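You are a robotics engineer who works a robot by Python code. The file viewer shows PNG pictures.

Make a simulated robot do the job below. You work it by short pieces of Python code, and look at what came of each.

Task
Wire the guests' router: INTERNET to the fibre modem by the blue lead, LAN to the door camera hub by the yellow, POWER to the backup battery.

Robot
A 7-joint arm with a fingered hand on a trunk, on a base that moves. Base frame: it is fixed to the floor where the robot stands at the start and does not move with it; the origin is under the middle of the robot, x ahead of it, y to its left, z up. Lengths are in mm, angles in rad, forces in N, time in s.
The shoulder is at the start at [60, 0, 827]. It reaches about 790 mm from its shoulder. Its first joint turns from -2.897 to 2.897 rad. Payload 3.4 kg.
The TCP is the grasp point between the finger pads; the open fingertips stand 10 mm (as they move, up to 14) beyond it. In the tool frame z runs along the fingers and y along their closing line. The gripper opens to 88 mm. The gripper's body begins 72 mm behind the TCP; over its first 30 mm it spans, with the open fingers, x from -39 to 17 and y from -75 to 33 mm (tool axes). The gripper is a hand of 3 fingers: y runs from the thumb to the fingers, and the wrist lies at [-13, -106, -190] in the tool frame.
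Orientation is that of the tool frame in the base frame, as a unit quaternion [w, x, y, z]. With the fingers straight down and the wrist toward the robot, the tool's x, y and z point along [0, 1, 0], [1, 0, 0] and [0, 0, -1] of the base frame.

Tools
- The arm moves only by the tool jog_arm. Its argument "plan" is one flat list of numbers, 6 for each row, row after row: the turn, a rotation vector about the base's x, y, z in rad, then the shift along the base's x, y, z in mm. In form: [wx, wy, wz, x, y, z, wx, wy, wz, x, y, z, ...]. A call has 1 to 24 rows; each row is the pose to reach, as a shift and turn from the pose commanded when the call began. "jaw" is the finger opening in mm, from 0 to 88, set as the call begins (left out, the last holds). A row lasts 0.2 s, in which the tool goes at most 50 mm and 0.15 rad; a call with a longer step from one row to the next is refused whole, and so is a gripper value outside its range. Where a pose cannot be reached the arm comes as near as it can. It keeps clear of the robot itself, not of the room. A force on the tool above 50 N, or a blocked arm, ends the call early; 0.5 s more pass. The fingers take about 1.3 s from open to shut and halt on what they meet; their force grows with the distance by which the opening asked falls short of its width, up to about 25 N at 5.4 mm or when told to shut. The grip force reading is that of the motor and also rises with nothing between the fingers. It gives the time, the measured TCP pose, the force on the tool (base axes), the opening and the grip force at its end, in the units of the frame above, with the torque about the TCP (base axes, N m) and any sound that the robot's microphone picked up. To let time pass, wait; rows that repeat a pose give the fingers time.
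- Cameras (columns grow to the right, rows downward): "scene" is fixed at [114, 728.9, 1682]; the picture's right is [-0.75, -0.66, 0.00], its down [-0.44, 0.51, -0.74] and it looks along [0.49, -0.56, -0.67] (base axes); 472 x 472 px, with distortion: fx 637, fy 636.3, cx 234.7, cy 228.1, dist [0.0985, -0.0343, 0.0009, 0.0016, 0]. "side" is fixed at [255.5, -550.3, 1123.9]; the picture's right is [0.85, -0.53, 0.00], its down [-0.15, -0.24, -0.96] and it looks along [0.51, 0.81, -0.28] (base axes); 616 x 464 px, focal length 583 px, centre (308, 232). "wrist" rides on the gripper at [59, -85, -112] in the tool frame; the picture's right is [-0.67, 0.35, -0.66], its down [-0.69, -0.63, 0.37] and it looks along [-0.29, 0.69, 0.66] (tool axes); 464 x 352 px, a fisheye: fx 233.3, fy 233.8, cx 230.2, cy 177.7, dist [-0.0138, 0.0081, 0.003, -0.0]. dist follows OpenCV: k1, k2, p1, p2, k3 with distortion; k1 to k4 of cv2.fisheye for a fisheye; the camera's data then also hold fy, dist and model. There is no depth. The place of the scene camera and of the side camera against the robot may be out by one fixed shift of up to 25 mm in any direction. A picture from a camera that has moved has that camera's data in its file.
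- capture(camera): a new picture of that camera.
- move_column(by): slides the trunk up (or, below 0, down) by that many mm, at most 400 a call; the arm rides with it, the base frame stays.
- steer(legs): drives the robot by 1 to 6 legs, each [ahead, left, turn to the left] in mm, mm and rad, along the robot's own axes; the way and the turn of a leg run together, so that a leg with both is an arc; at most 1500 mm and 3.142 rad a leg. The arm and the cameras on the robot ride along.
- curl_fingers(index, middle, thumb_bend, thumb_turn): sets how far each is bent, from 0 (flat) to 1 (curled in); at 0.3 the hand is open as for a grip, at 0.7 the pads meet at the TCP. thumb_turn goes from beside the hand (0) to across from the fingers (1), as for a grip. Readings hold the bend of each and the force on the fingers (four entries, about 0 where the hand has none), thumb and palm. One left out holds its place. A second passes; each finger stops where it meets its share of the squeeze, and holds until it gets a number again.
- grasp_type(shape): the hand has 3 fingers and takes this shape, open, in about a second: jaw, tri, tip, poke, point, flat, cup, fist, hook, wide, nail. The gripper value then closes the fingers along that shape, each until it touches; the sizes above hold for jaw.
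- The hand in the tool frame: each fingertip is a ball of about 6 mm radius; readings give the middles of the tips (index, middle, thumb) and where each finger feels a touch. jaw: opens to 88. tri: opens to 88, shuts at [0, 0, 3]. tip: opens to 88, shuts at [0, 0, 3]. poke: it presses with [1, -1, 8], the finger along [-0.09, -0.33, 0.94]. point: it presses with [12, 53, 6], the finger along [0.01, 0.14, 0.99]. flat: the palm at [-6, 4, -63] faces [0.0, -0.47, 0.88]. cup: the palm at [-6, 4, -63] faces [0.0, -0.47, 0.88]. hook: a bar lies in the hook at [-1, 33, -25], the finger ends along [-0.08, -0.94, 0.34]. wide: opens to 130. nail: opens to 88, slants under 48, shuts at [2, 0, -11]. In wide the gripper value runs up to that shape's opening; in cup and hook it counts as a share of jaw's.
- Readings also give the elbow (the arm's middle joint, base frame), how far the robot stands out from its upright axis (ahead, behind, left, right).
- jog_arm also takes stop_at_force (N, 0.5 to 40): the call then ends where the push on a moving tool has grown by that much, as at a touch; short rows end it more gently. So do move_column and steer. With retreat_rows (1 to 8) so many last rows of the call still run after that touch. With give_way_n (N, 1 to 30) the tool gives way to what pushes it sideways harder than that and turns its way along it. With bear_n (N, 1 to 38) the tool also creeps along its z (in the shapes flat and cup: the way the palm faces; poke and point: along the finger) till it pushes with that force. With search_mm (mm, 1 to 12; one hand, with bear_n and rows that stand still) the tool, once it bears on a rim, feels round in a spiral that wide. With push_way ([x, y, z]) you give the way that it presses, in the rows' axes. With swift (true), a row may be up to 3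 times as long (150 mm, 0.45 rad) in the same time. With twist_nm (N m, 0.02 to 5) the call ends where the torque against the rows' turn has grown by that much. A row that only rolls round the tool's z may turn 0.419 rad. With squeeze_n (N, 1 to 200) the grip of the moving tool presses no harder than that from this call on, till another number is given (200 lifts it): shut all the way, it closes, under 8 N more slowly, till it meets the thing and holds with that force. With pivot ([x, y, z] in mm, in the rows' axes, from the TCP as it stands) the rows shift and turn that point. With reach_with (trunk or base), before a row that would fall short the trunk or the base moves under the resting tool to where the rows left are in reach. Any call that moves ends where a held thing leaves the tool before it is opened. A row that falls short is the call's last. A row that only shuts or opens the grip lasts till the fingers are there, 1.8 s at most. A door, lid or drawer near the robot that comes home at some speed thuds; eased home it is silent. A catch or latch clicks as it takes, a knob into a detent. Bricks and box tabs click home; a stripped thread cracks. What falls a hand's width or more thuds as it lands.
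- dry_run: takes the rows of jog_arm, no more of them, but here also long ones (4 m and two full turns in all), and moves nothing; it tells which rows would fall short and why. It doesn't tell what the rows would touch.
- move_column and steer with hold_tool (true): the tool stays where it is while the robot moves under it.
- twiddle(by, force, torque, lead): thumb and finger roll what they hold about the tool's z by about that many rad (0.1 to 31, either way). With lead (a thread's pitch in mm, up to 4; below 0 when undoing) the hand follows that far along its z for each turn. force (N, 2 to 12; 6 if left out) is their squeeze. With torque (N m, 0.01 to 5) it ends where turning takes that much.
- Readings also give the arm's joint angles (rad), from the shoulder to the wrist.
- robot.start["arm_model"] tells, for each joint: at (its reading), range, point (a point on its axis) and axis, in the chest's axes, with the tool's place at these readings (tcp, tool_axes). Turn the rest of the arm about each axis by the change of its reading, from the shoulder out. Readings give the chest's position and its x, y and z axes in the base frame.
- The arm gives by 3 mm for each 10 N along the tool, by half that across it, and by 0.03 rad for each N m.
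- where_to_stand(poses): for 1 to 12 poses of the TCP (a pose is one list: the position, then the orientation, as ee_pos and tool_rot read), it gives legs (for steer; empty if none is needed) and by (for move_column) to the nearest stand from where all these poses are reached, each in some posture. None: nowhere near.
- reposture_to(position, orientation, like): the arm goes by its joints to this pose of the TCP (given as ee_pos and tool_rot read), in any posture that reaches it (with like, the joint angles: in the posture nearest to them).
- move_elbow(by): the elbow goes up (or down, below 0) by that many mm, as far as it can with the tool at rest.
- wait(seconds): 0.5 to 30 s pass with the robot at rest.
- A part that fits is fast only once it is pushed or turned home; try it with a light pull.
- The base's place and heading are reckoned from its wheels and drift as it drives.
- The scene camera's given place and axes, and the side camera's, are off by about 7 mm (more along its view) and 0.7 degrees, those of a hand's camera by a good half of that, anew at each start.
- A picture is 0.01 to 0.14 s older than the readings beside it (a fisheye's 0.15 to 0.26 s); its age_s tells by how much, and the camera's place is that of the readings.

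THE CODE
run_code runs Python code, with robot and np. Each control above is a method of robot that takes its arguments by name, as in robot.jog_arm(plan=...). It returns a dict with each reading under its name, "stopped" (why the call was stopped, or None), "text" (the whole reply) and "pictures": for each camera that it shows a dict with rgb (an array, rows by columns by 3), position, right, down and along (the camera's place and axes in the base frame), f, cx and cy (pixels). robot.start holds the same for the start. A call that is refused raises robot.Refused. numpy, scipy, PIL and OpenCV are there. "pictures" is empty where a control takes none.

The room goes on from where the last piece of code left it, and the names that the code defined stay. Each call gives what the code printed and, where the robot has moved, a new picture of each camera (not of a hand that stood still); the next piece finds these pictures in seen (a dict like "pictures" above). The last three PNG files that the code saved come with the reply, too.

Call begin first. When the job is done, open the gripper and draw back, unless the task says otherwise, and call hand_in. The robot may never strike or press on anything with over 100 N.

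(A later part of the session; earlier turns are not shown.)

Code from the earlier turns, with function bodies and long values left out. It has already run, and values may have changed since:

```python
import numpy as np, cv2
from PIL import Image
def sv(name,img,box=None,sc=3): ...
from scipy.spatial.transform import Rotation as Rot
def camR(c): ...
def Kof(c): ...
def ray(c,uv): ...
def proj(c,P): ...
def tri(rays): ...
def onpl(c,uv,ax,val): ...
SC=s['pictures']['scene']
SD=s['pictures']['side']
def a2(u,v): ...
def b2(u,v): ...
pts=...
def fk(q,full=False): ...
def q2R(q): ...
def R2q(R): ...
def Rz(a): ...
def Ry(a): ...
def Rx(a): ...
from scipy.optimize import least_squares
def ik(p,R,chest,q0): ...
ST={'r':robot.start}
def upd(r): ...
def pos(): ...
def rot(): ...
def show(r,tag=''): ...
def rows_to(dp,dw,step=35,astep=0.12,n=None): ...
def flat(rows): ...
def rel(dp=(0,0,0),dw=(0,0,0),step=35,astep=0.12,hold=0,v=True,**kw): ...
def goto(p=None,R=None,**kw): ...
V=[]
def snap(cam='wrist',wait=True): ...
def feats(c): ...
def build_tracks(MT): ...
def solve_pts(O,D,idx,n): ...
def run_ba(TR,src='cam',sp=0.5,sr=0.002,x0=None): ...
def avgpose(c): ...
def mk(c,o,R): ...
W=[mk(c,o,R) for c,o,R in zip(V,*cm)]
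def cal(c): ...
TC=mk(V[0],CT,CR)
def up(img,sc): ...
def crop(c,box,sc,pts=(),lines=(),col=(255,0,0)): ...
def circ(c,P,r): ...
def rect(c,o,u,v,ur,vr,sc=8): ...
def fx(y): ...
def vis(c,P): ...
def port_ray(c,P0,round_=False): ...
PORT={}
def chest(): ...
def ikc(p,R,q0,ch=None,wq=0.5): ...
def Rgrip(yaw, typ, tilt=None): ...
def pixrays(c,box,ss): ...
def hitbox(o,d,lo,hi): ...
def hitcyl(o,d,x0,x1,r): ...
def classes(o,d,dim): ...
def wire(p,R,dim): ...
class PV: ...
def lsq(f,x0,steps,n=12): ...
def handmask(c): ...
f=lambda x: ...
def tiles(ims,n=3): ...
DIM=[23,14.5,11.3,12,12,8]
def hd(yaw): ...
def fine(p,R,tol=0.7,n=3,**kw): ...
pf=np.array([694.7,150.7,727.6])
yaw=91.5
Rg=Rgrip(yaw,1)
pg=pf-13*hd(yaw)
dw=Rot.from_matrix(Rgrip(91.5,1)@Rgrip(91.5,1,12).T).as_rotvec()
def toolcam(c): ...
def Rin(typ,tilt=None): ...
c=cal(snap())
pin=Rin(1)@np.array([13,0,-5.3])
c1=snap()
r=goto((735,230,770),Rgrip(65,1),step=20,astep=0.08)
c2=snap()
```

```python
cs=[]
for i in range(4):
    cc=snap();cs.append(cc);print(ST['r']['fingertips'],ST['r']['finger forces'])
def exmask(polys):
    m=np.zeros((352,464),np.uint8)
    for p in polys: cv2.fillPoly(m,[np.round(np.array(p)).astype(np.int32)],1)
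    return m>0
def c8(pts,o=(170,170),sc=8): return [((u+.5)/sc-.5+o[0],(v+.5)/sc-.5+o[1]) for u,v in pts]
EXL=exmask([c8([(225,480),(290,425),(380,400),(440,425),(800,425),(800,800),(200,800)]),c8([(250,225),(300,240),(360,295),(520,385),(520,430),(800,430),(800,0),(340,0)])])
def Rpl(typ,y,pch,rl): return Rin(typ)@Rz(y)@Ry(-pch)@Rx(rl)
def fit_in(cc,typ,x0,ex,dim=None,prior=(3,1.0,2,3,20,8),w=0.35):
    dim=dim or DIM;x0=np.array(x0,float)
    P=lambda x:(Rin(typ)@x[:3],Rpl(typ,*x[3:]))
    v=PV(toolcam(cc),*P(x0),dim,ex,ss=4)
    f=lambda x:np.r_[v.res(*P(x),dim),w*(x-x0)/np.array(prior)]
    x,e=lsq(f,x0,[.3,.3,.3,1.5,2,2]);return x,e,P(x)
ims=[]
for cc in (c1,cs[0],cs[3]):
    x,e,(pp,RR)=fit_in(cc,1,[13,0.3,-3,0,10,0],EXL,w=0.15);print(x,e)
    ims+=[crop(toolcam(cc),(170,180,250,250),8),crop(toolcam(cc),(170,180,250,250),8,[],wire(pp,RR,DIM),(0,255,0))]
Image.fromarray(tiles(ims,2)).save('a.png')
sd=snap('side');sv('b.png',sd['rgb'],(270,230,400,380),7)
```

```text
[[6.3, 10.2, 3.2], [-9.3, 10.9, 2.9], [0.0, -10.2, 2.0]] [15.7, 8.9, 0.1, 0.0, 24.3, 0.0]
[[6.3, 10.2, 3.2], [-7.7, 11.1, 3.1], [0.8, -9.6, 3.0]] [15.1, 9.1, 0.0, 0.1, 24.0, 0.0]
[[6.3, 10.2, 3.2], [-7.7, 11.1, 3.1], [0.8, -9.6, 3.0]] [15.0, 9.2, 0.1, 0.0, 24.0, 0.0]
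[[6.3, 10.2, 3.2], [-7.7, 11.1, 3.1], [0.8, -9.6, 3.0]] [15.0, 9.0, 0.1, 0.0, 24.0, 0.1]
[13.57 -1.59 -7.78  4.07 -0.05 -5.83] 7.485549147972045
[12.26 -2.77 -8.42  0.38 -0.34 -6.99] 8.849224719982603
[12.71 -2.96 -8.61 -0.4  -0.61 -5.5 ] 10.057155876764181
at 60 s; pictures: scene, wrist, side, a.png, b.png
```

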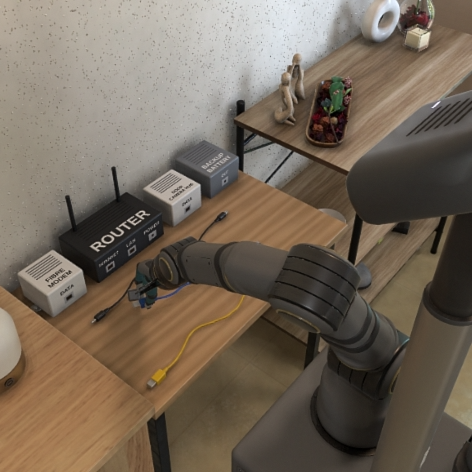

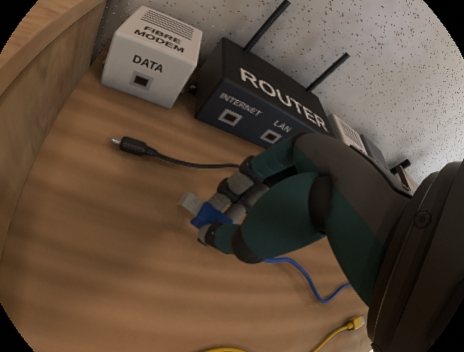

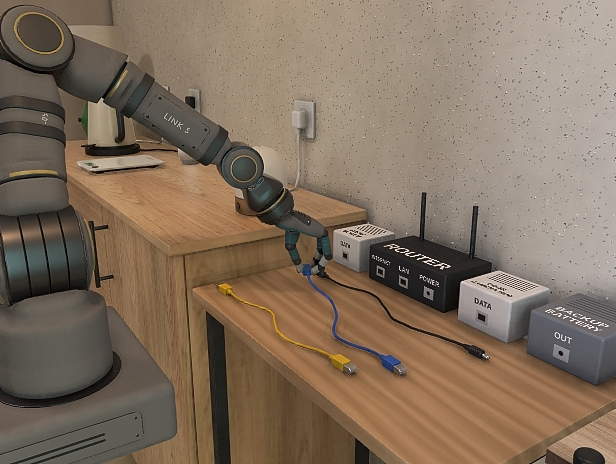

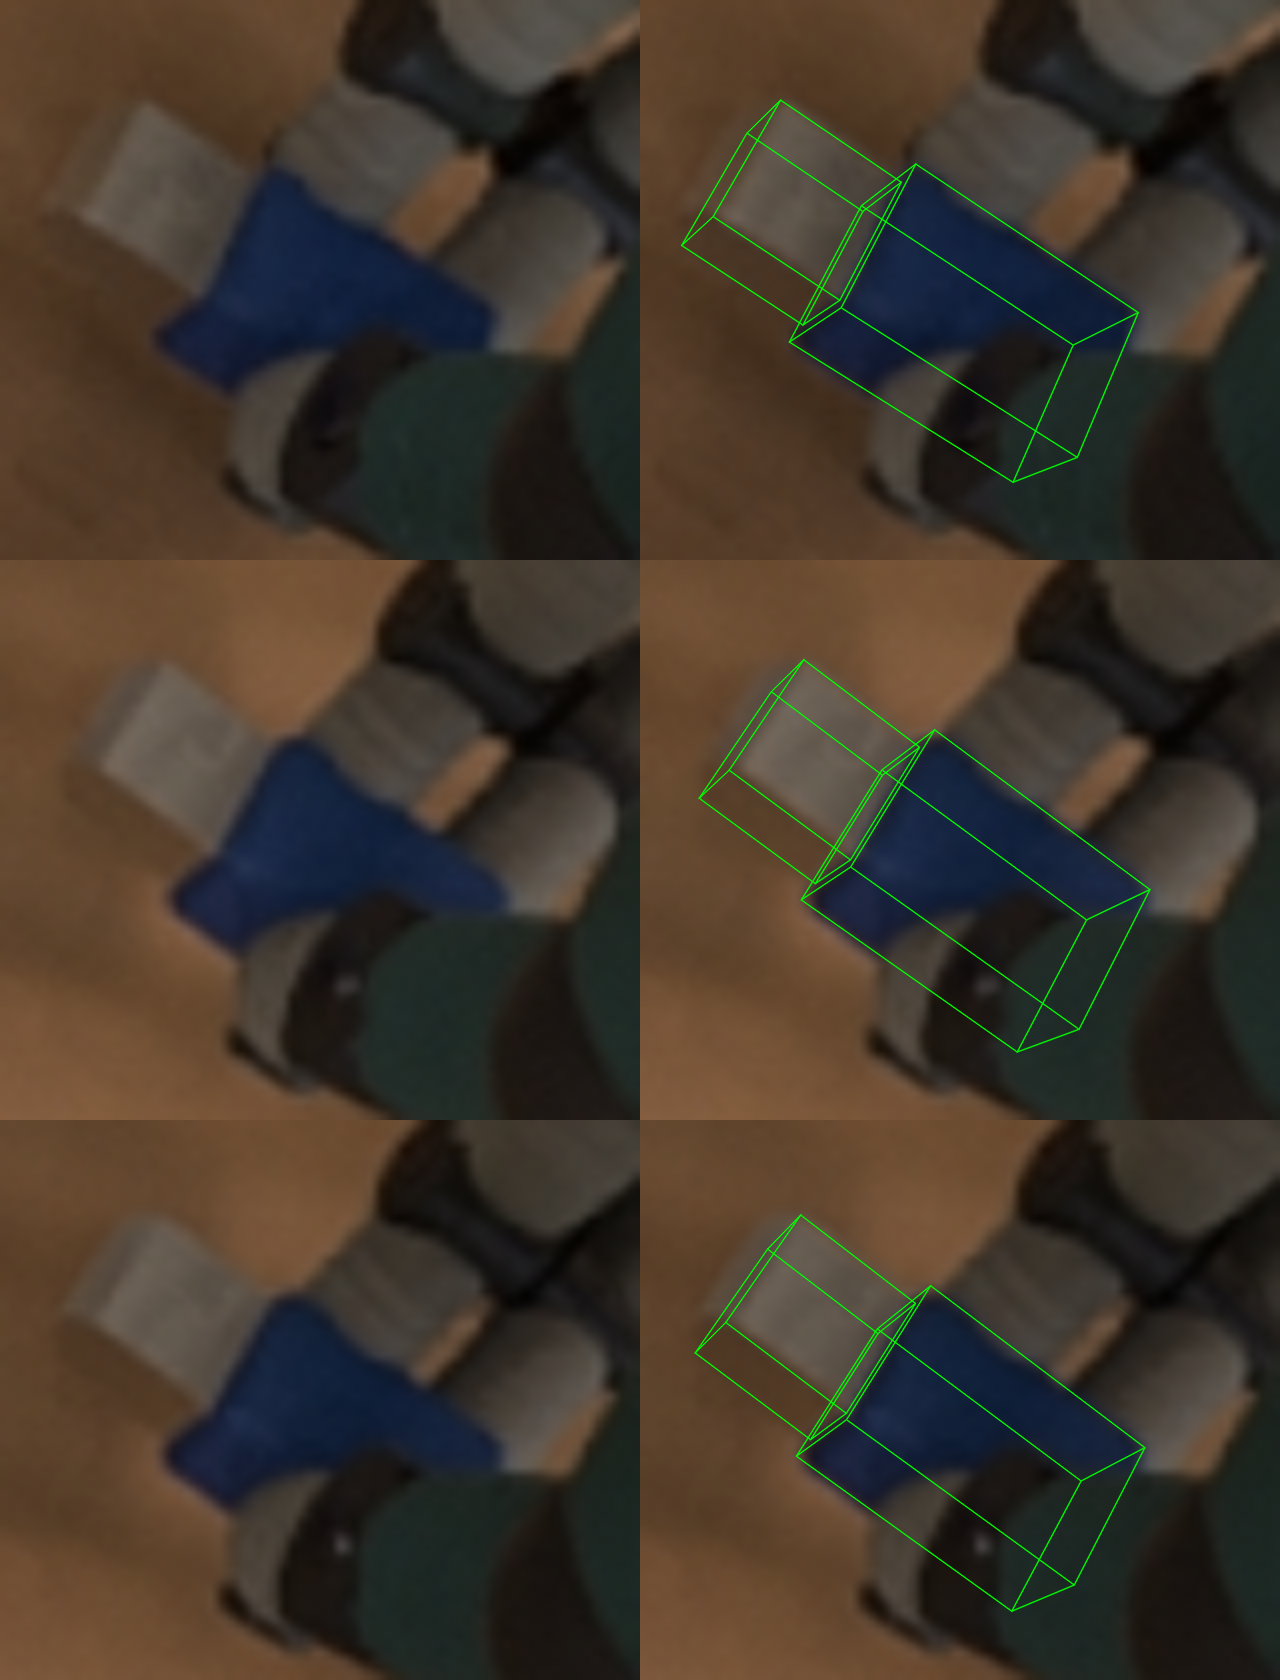

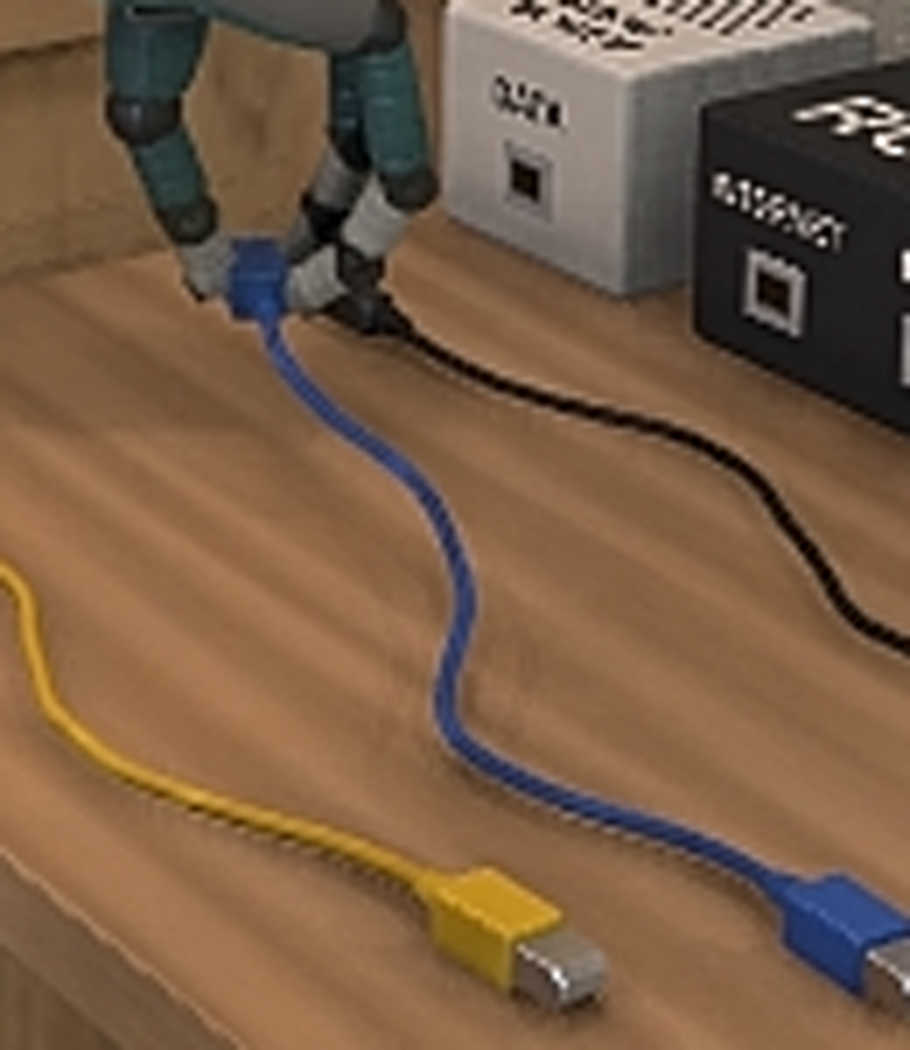

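```python
DIM=[23,14.5,11.3,12,12,8]
# fixed cameras: fit pose corrections to the six ports and other known points
def fitcam(c,obs):
    Ps=np.array([o[0] for o in obs]);uv=np.array([o[1] for o in obs])
    g=lambda x:mk(c,c['position']+x[:3],Rot.from_rotvec(x[3:]/1000).as_matrix()@camR(c))
    r=least_squares(lambda x:np.r_[(proj(g(x),Ps)-uv).ravel()/0.4,x[:3]/15,x[3:]/12],np.zeros(6));print(r.x,r.cost);return g(r.x)
SC2=fitcam(SC,[(PORT[k],a2(*pts[k][0])) for k in PORT]+[((695,139,729),a2(*pts['bluL'][0]))])
SD2=fitcam(SD,[(PORT[k],b2(*pts[k][1])) for k in PORT]+[((695,139,729),b2(*pts['bluL'][1]))])
print('cab',tri([ray(SC2,(154,407)),ray(SD2,(169,250))]))
w0=cal({**robot.start['pictures']['wrist'],'p':np.array(robot.start['ee_pos']),'R':q2R(robot.start['tool_rot'])})
cA=cal(V[4]|{'p':V[4]['p0'],'R':V[4]['R0']})
for cen in ([790,510],):
    L=[np.c_[cen[0]+54*np.cos(t),cen[1]+54*np.sin(t),np.full(40,z)] for z in (793,822,872) for t in [np.linspace(0,2*np.pi,40)]]
    ims=[crop(SD2,(200,120,320,240),4,[],L+[circ(SD2,cen+[872],54)]),crop(W[4],(250,0,390,120),4,[],L+[circ(W[4],cen+[872],54)]),crop(w0,(150,0,280,120),4,[],L+[circ(w0,cen+[872],54)]),crop(W[0],(0,0,130,120),4,[],L)]
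Image.fromarray(tiles(ims,2)).save('a.png')
q=np.array(ST['r']['joint angles']);cp,cR=chest();P=fk(q,True)[2]@cR.T+cp;print(P)
sdc=dict(SD2,rgb=sd['rgb']);scc=dict(SC2,rgb=seen['scene']['rgb'])
Image.fromarray(tiles([crop(sdc,(170,110,350,290),4,[P[5]],[circ(sdc,P[5],50)]),crop(scc,(100,190,280,370),4,[P[5]],[circ(scc,P[5],50)])],2)).save('b.png')
```

```text
[ -3.96 -10.92  -5.62  -0.29  12.52  -8.07] 2.658720994156182
[ -3.59 -12.35 -17.53   1.45   2.38   7.95] 3.5165276642360435
cab (array([550.91, 382.62, 790.98]), [1.5, 1.5])
[[ 323.46  148.3   742.02]
 [ 323.51  148.22  895.53]
 [ 323.93  185.22  964.38]
 [ 358.71  276.09 1122.21]
 [ 456.89  273.13 1084.54]
 [ 620.93  233.67  957.55]
 [ 662.76  223.95  902.2 ]]
at 60 s; pictures: a.png, b.png
```

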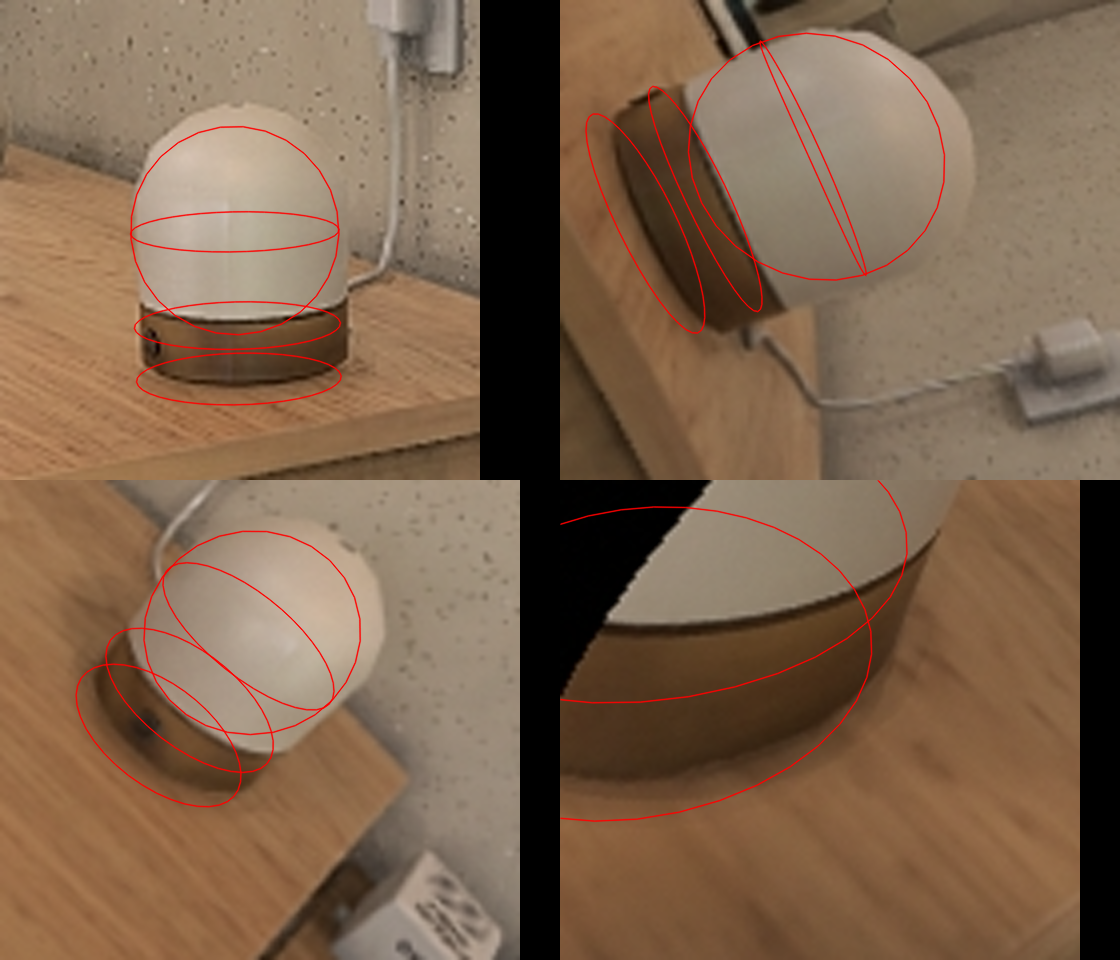

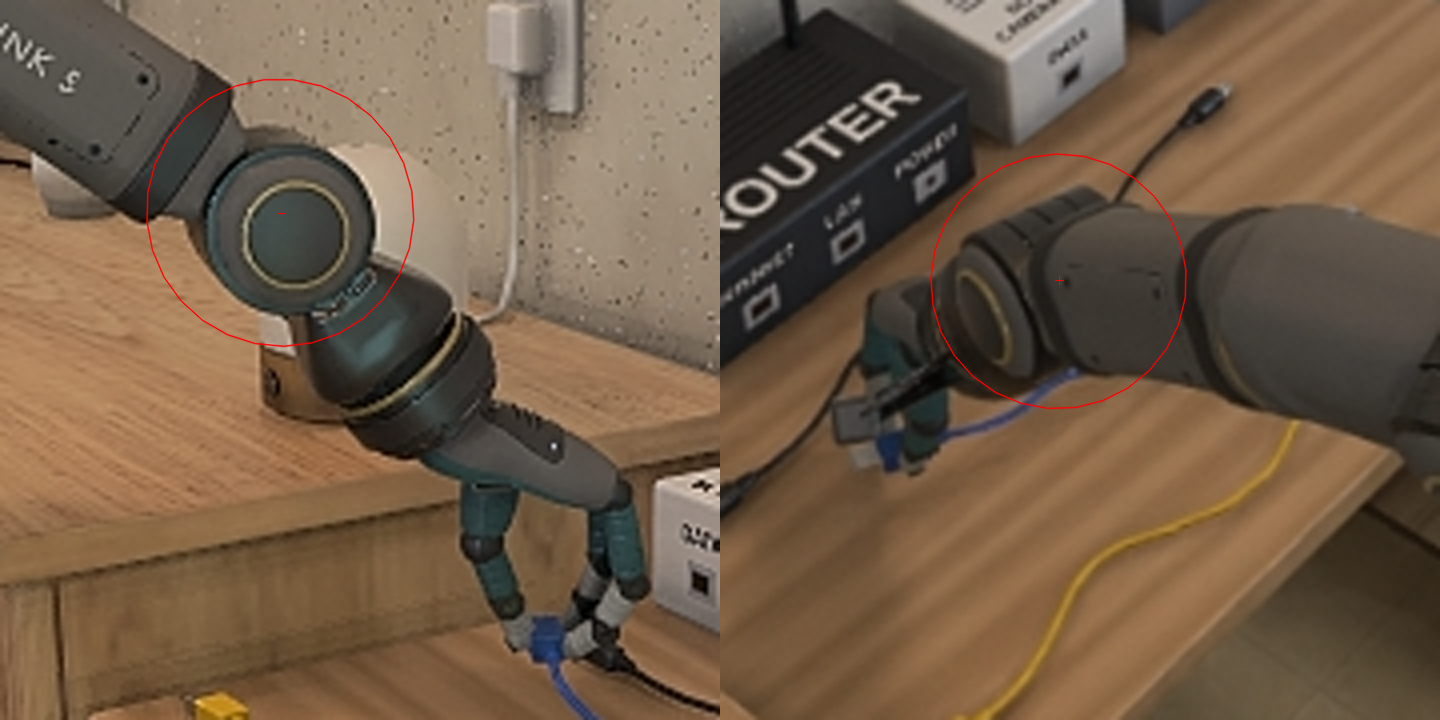

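```python
YI=1.5
Rg=Rgrip(YI,1)
r=goto((765,270,762),Rgrip(30,1),step=20,astep=0.08);print(r['elbow'])
r=goto((790,298,755),Rg,step=10,astep=0.06,stop_at_force=8);print(r['elbow'],r['fingertips'],r['finger forces'])
c=cal(snap())
Image.fromarray(crop(c,(80,100,280,270),5,[PORT['modem']],wire(c['p']+c['R']@pin,c['R']@Rin(1),DIM),(0,255,0))).save('a.png')
```

```text
t 62.2 p [763.4, 271.4, 762.4] F [-0.5, -0.3, 1.1] M [-0.01, -0.02, -0.01] w 7.2 gf 25.3 q [-1.5   1.14 -1.46  1.83  0.71  0.85  1.07]  
    touch: [[3.0, 7.9, 3.5], [-6.9, 4.0, 2.7], [5.6, -6.3, 2.3]] | joints allow a turn about the tool's z of: [2.094, -0.873]
[372.2, 383.1, 998.9]
 t 64.6 p [791.5, 299.4, 754.7] F [-0.3, 0.6, -0.5] M [-0.02, -0.03, -0.03] w 7.5 gf 25.0 q [-1.24  1.35 -1.45  1.31  0.67  1.37  1.65]  
    touch: [[1.3, 7.0, 2.3], [-9.0, 7.3, 3.1], [-3.0, -7.7, 2.2]] | joints allow a turn about the tool's z of: [1.222, -1.571]
[439.2, 381.1, 948.9] [[1.2, 8.7, 2.2], [-9.6, 9.7, 3.2], [-2.7, -12.0, 2.8]] [15.9, 8.6, 0.1, 0.1, 23.7, 0.0]
at 65 s; pictures: scene, wrist, side, a.png
```

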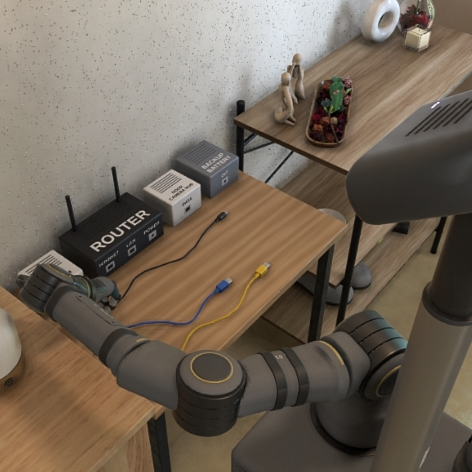

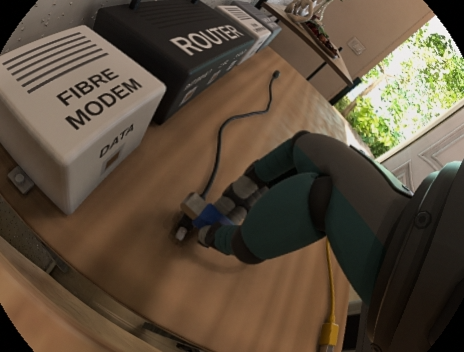

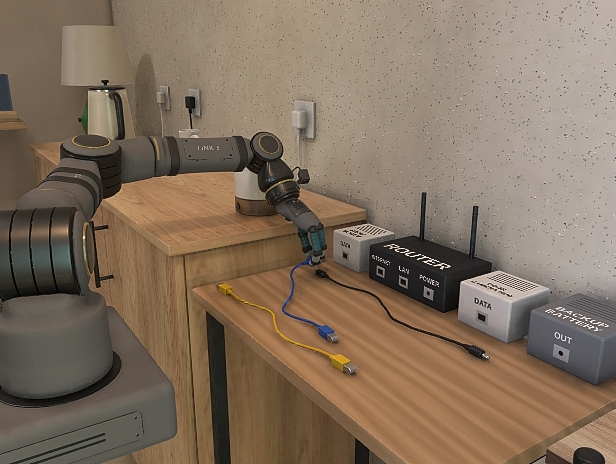

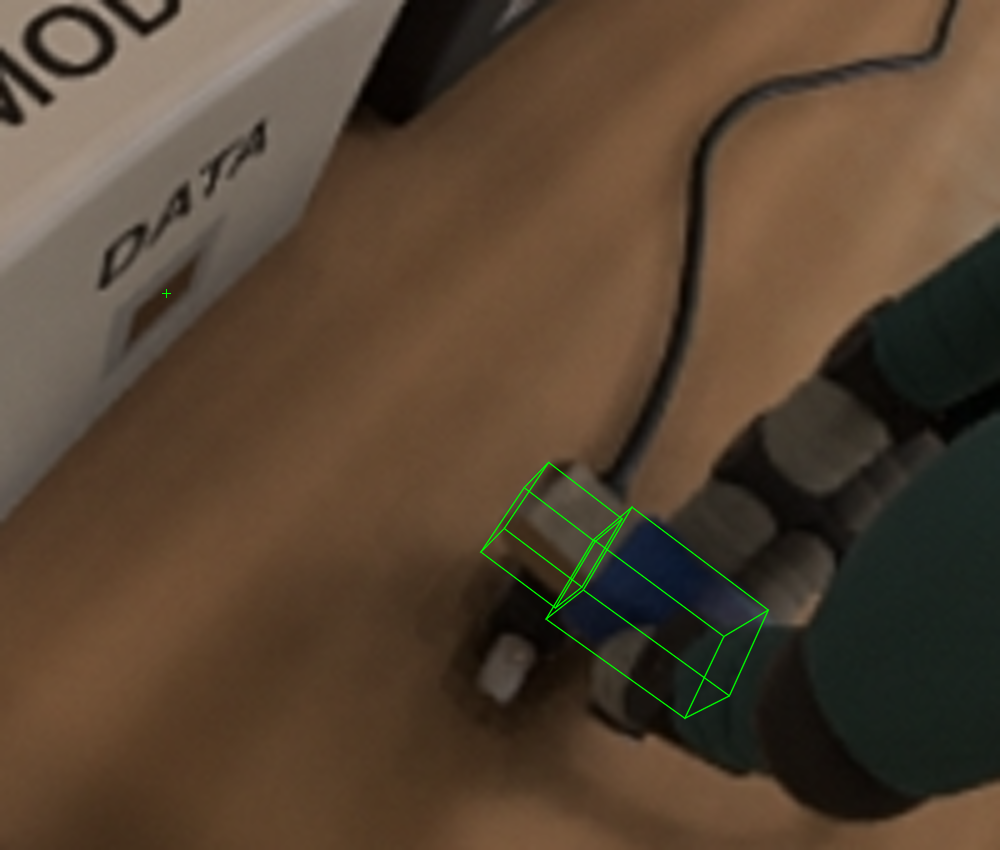

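```python
def probe(n=5,**kw):
    for i in range(n):
        r=upd(robot.jog_arm(plan=[0.]*6,**kw));print(r['t'],r['fingertips'],r['finger forces'],r['grip_width'])
probe(4)
print('squeeze 15');probe(8,squeeze_n=15)
c=cal(snap())
Image.fromarray(crop(toolcam(c),(170,170,270,270),8,[],wire(pin,Rin(1),DIM),(0,255,0))).save('a.png')
```

```text
65.6 [[3.9, 8.8, 1.7], [-9.6, 10.1, 3.4], [-0.6, -11.4, 2.6]] [15.7, 9.2, 0.0, 0.0, 24.8, 0.1] 7.9
65.9 [[3.9, 8.8, 1.7], [-9.6, 10.1, 3.4], [-0.6, -11.4, 2.6]] [15.6, 9.3, 0.1, 0.1, 24.8, 0.0] 7.9
66.2 [[3.9, 8.8, 1.7], [-9.6, 10.1, 3.4], [-0.6, -11.4, 2.6]] [15.7, 9.1, 0.1, 0.0, 24.8, 0.0] 7.9
66.5 [[3.9, 8.8, 1.7], [-9.6, 10.1, 3.4], [-0.6, -11.4, 2.6]] [15.6, 9.2, 0.0, 0.1, 24.8, 0.0] 7.9
squeeze 15
67.3 [[4.6, 10.9, 2.7], [-8.8, 10.7, 2.5], [-2.3, -10.6, 1.8]] [11.1, 5.6, 0.0, 0.0, 16.7, 0.1] 7.9
67.8 [[4.4, 11.2, 3.8], [-9.5, 10.3, 2.4], [-1.1, -10.3, 3.1]] [9.9, 4.6, 0.1, 0.0, 14.4, 0.0] 9.3
68.1 [[4.4, 11.2, 3.8], [-9.5, 10.3, 2.4], [-1.1, -10.3, 3.1]] [9.9, 4.5, 0.0, 0.1, 14.4, 0.1] 9.2
68.4 [[4.4, 11.2, 3.8], [-9.5, 10.3, 2.4], [-1.1, -10.3, 3.1]] [10.0, 4.5, 0.0, 0.0, 14.3, 0.0] 9.2
68.7 [[4.4, 11.2, 3.8], [-9.5, 10.3, 2.4], [-1.1, -10.3, 3.1]] [9.9, 4.6, 0.1, 0.0, 14.4, 0.0] 9.2
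69.0 [[4.4, 11.2, 3.8], [-9.5, 10.3, 2.4], [-1.1, -10.3, 3.1]] [9.9, 4.7, 0.1, 0.0, 14.4, 0.1] 9.2
69.3 [[4.4, 11.2, 3.8], [-9.5, 10.3, 2.4], [-1.1, -10.3, 3.1]] [9.9, 4.6, 0.1, 0.0, 14.4, 0.0] 9.2
69.6 [[4.4, 11.2, 3.8], [-9.5, 10.3, 2.4], [-1.1, -10.3, 3.1]] [9.9, 4.5, 0.0, 0.2, 14.4, 0.0] 9.2
at 70 s; pictures: scene, wrist, side, a.png
```

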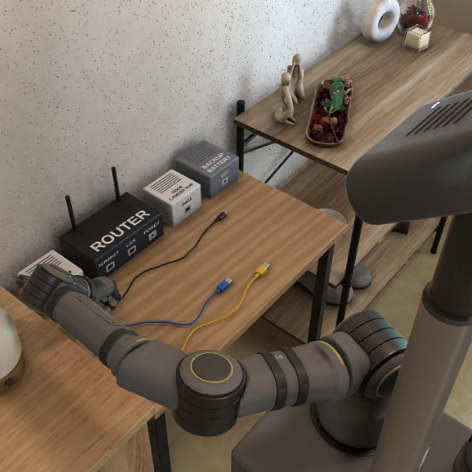

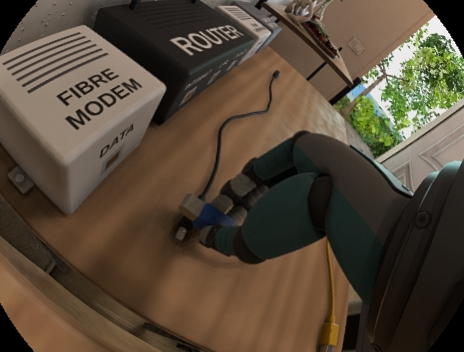

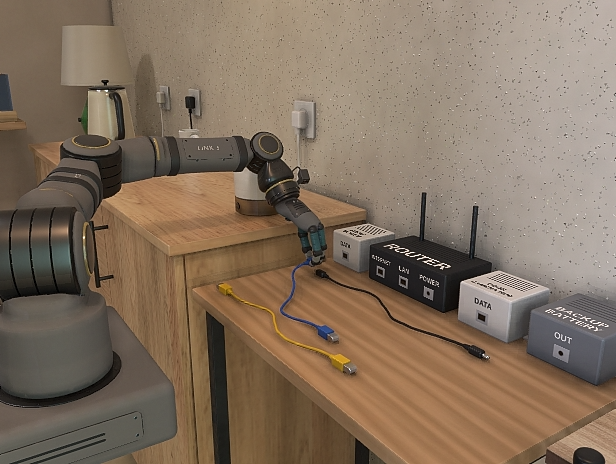

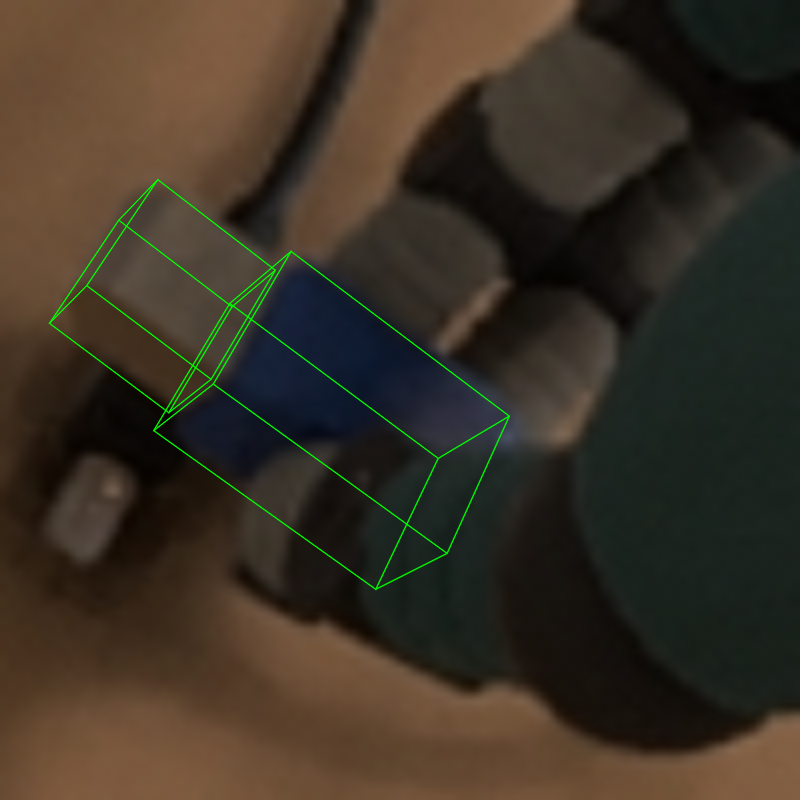

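```python
u=hd(YI)
def tcp_for(port,gap,off=(12.3,0,-5),typ=1,hl=13.5):
    return PORT[port]-(gap+hl)*u-Rz(YI)@np.array(off)
tg=tcp_for('modem',12);print(tg)
r=goto(tg+[0,0,2],Rg,step=8,stop_at_force=6);print(r['fingertips'],r['elbow'])
ims=[]
for i in range(6):
    c=cal(snap());print(c['p'],ST['r']['fingertips'],ST['r']['finger forces'])
    ims.append(crop(c,(150,160,260,250),5,[PORT['modem']],wire(c['p']+c['R']@pin,c['R']@Rin(1),DIM),(0,255,0)))
Image.fromarray(tiles(ims,3)).save('a.png')
```

```text
[830.8  305.29 749.96]
 t 72.3 p [829.3, 303.3, 751.3] F [-0.7, 0.6, 0.0] M [0.02, 0.0, 0.01] w 9.2 gf 14.8 q [-1.05  1.38 -1.42  1.03  0.67  1.44  1.7 ]  
    touch: [[4.1, 8.4, 2.1], [-9.4, 8.1, 2.1], [-0.6, -7.0, 3.4]] | joints allow a turn about the tool's z of: [0.349, -1.745]
[[4.4, 11.2, 3.8], [-9.5, 10.3, 2.4], [-1.1, -10.3, 3.1]] [476.4, 356.6, 937.5]
[829.01 303.65 751.29] [[4.4, 11.2, 3.8], [-10.5, 10.5, 3.0], [-1.1, -10.3, 3.1]] [9.9, 4.1, 0.0, 0.0, 13.9, 0.0]
[829.01 303.6  751.34] [[4.4, 11.2, 3.8], [-10.5, 10.5, 3.0], [-1.1, -10.3, 3.1]] [9.9, 4.3, 0.1, 0.1, 14.0, 0.0]
[829.01 303.65 751.34] [[4.4, 11.2, 3.8], [-10.5, 10.5, 3.0], [-1.1, -10.3, 3.1]] [9.9, 4.2, 0.0, 0.0, 14.0, 0.0]
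[829.01 303.65 751.34] [[4.4, 11.2, 3.8], [-10.5, 10.5, 3.0], [-1.1, -10.3, 3.1]] [9.9, 4.2, 0.1, 0.0, 14.0, 0.0]
[829.01 303.65 751.34] [[4.4, 11.2, 3.8], [-10.5, 10.5, 3.0], [-1.1, -10.3, 3.1]] [9.7, 4.5, 0.0, 0.1, 14.3, 0.0]
[829.01 303.65 751.34] [[4.4, 11.2, 3.8], [-10.5, 10.5, 3.0], [-1.1, -10.3, 3.1]] [9.7, 4.6, 0.0, 0.0, 14.2, 0.1]
at 75 s; pictures: scene, wrist, side, a.png
```

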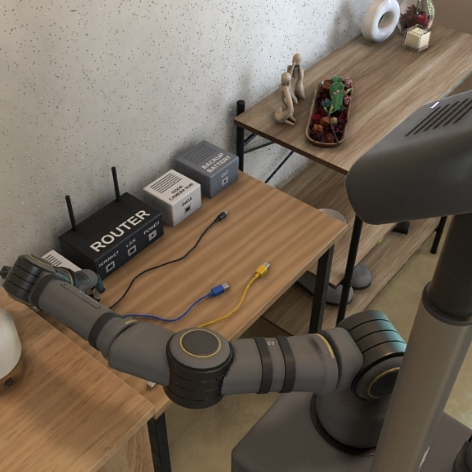

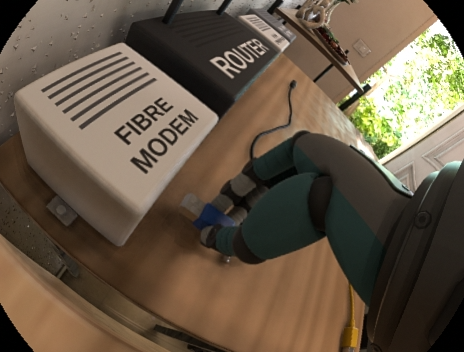

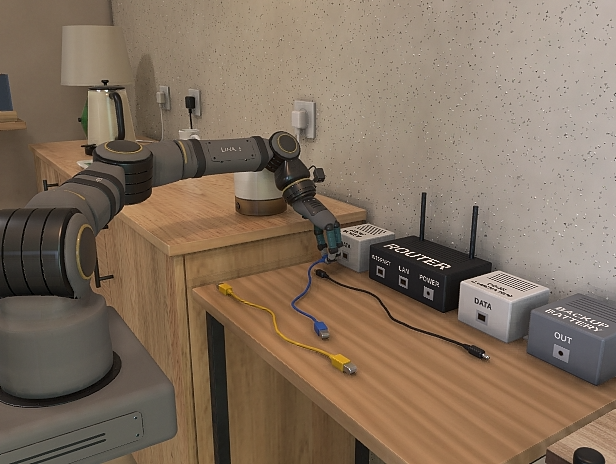

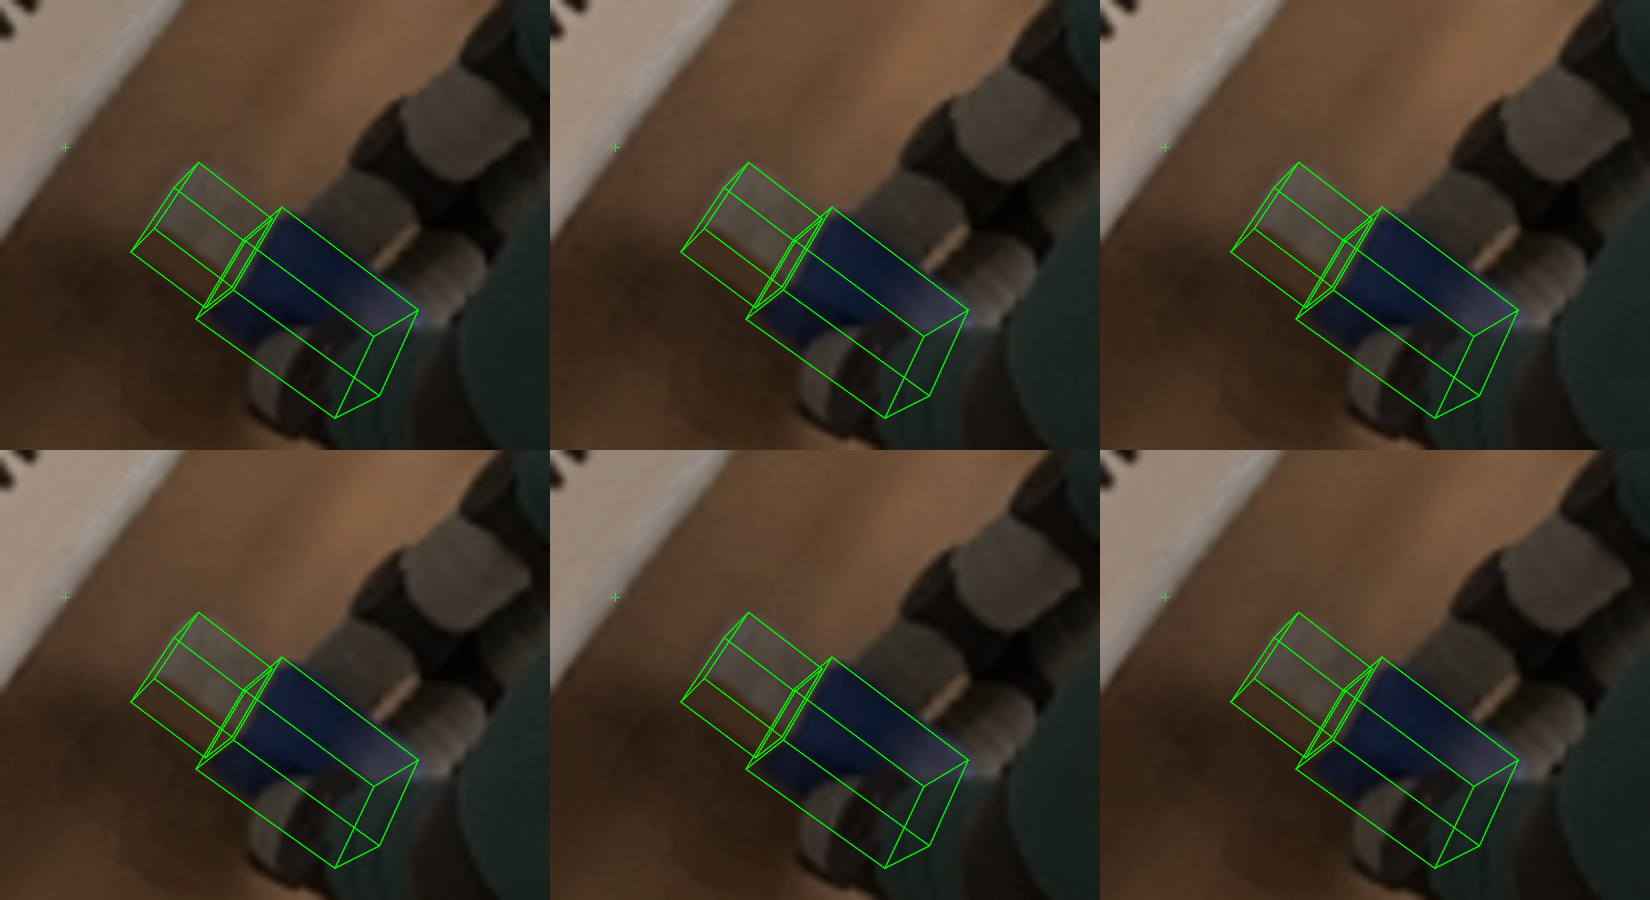

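```python
def est():
    c=cal(snap());return c
def align(tg,R,tol=0.45,n=4):
    for i in range(n):
        c=est();e=tg-c['p'];dw=Rot.from_matrix(R@c['R'].T).as_rotvec()
        print('  err',e,np.degrees(dw))
        if np.abs(e[1:]).max()<tol and abs(e[0])<1.5 and np.linalg.norm(dw)<0.012: break
        r=rel(e,dw,step=5,v=False,stop_at_force=5)
        if r['stopped']: break
    return c
off=(12,-0.3,-5.3)
c=align(tcp_for('modem',4,off),Rg)
for i in range(8):
    r=rel(2*u,step=1,stop_at_force=5,v=False);w=upd(robot.wait(seconds=0.5))
    print(w['ee_pos'],[l for l in w['text'].split('\n') if 'mean' in l or 'sound' in l or 'click' in l],w['finger forces'],[l for l in r['text'].split('\n') if 'sound' in l or 'click' in l])
    if r['stopped'] or np.linalg.norm(w['wrist_force'])>5: break
c=est();print(c['p'])
Image.fromarray(crop(c,(150,160,260,250),8,[PORT['modem']],wire(c['p']+c['R']@pin,c['R']@Rin(1),DIM),(0,255,0))).save('a.png')
```

```text
err [10.08  2.16 -1.08] [-0.32 -0.15 -0.15]
  err [-0.96  0.02 -0.56] [0.14 0.21 0.39]
  err [ 0.85 -0.68  0.82] [-0.21 -0.06 -0.14]
  err [-0.43 -0.17  0.04] [ 0.23  0.26 -0.15]
[842.4, 305.5, 750.7] ['mean force: [-0.13, -0.08, -0.24]'] [9.9, 4.1, 0.1, 0.0, 14.0, 0.0] []
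[844.6, 305.5, 750.2] ['mean force: [-0.21, 0.22, -0.03]'] [9.8, 4.1, 0.0, 0.0, 14.0, 0.0] []
[846.0, 305.0, 750.7] ['mean force: [-1.96, 0.25, -0.8]'] [9.2, 4.8, 0.1, 0.0, 14.2, 0.0] []
[847.0, 306.7, 750.2] ['mean force: [-3.35, 0.29, -0.31]'] [9.5, 4.7, 0.0, 0.0, 14.1, 0.1] []
[848.9, 304.7, 750.6] ['mean force: [-4.32, -1.14, -0.74]'] [9.7, 5.0, 0.0, 0.1, 14.1, 0.0] []
[850.7, 307.1, 750.8] ['mean force: [-7.1, -0.69, -1.46]'] [9.4, 5.2, 0.0, 0.0, 14.2, 0.1] []
[849.94 306.16 751.07]
at 88 s; pictures: scene, wrist, side, a.png
```

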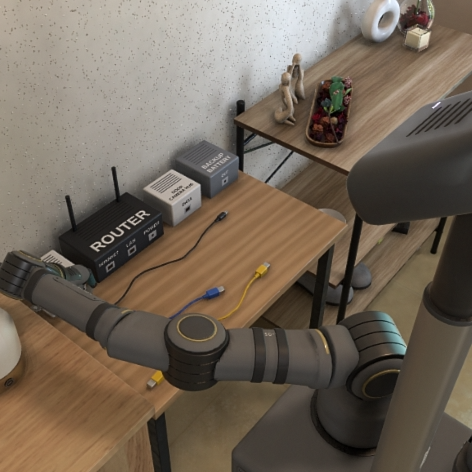

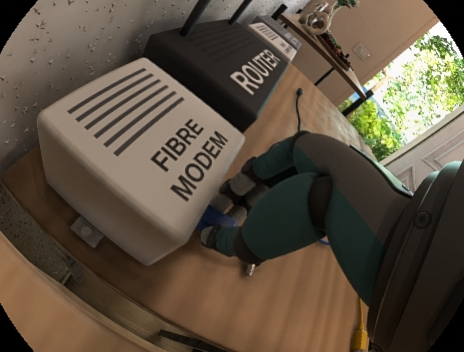

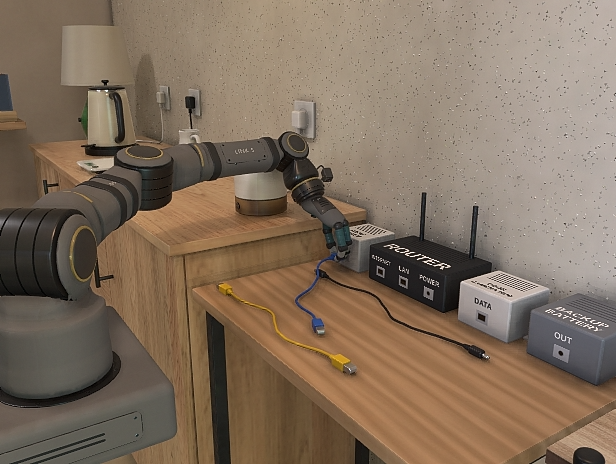

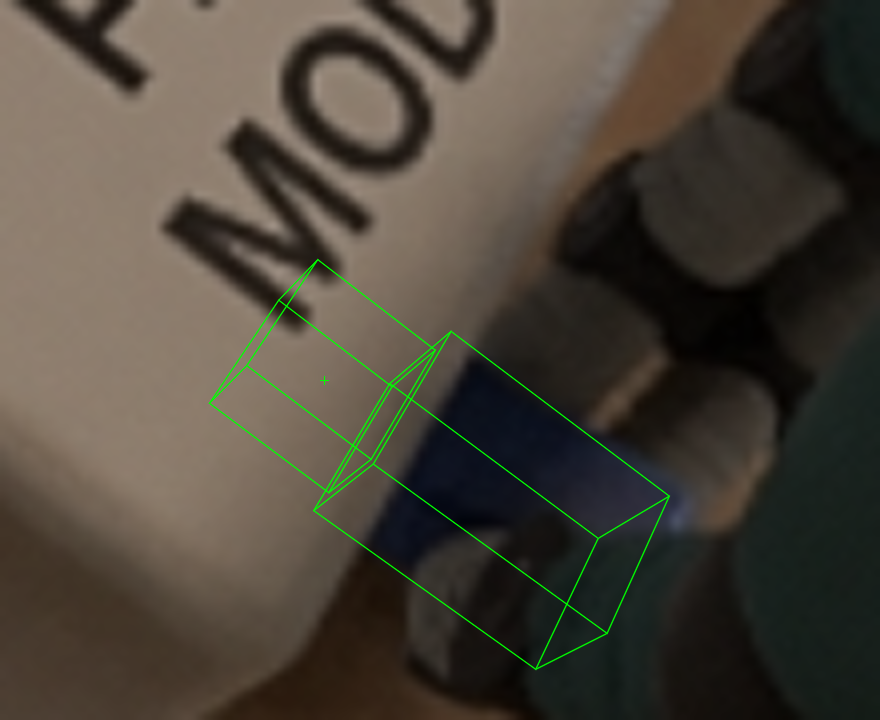

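```python
def extra(r): return [l for l in r['text'].split('\n') if l.split(':')[0] not in ('t','ee_pos','tool_rot','wrist_force','moment','grip_width','gripper_force','shape','bend','finger forces','fingertips','joint angles','elbow','trunk travel left (down, up)','robot x, y, heading','stands out','chest position','chest axes',"joints allow a turn about the tool's z of")]
def meanF(r):
    for l in r['text'].split('\n'):
        if l.startswith('mean force'): return np.array(eval(l.split(':')[1]))
    return np.array(r['wrist_force'])
def push(n,d=1.5,fmax=16,**kw):
    for i in range(n):
        r=upd(robot.jog_arm(plan=flat(rows_to(d*u,(0,0,0),n=2)),**kw));w=upd(robot.wait(seconds=0.5));F=meanF(w)
        snd=[l for l in extra(r)+extra(w) if not l.startswith(('touch','mean'))]
        print(w['ee_pos'],F,w['finger forces'],[l for l in extra(w) if l.startswith('touch')],snd)
        if r['stopped'] or np.linalg.norm(F)>fmax or snd: break
push(8)
c=est();print(c['p'],ST['r']['fingertips'])
Image.fromarray(crop(c,(150,160,260,250),8,[PORT['modem']],wire(c['p']+c['R']@pin,c['R']@Rin(1),DIM),(0,255,0))).save('a.png')
```

```text
[851.0, 306.9, 750.4] [-8.61 -1.9  -0.46] [8.9, 5.2, 0.0, 0.1, 12.8, 0.0] ['touch: [[5.9, 8.4, 3.4], [-10.5, 9.1, 3.7], [-0.7, -6.8, 3.8]]'] []
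[852.7, 306.2, 751.3] [-10.66  -2.16   0.04] [9.7, 5.1, 0.1, 0.0, 13.7, 0.0] ['touch: [[6.3, 7.8, 2.5], [-9.6, 9.2, 4.1], [0.5, -7.3, 2.9]]'] []
[852.9, 306.5, 751.5] [-12.53  -2.81  -1.64] [10.2, 5.1, 0.1, 0.0, 13.5, 0.1] ['touch: [[6.1, 7.9, 2.9], [-9.9, 9.0, 4.4], [-0.4, -7.7, 2.9]]'] []
[852.6, 306.9, 750.7] [-15.67  -2.08  -1.83] [9.8, 5.2, 0.1, 0.1, 13.8, 0.0] ['touch: [[6.0, 8.2, 3.1], [-9.6, 9.1, 3.5], [-0.2, -7.0, 2.3]]'] []
[854.2, 306.2, 750.9] [-15.71  -2.23  -1.49] [10.0, 4.4, 0.1, 0.0, 13.9, 0.0] ['touch: [[6.6, 9.0, 3.5], [-10.7, 9.0, 3.9], [-0.5, -7.1, 2.9]]'] []
[857.0, 306.9, 750.5] [-12.54  -0.61  -1.23] [11.1, 3.9, 0.0, 0.1, 14.4, 0.1] ['touch: [[5.6, 7.9, 2.4], [-10.2, 7.8, 2.6], [-0.8, -7.6, 2.7]]'] ['heard: snap']
[857.2  306.96 750.66] [[4.7, 11.3, 3.7], [-9.7, 10.1, 2.8], [-0.3, -10.7, 3.9]]
at 96 s; pictures: scene, wrist, side, a.png
```

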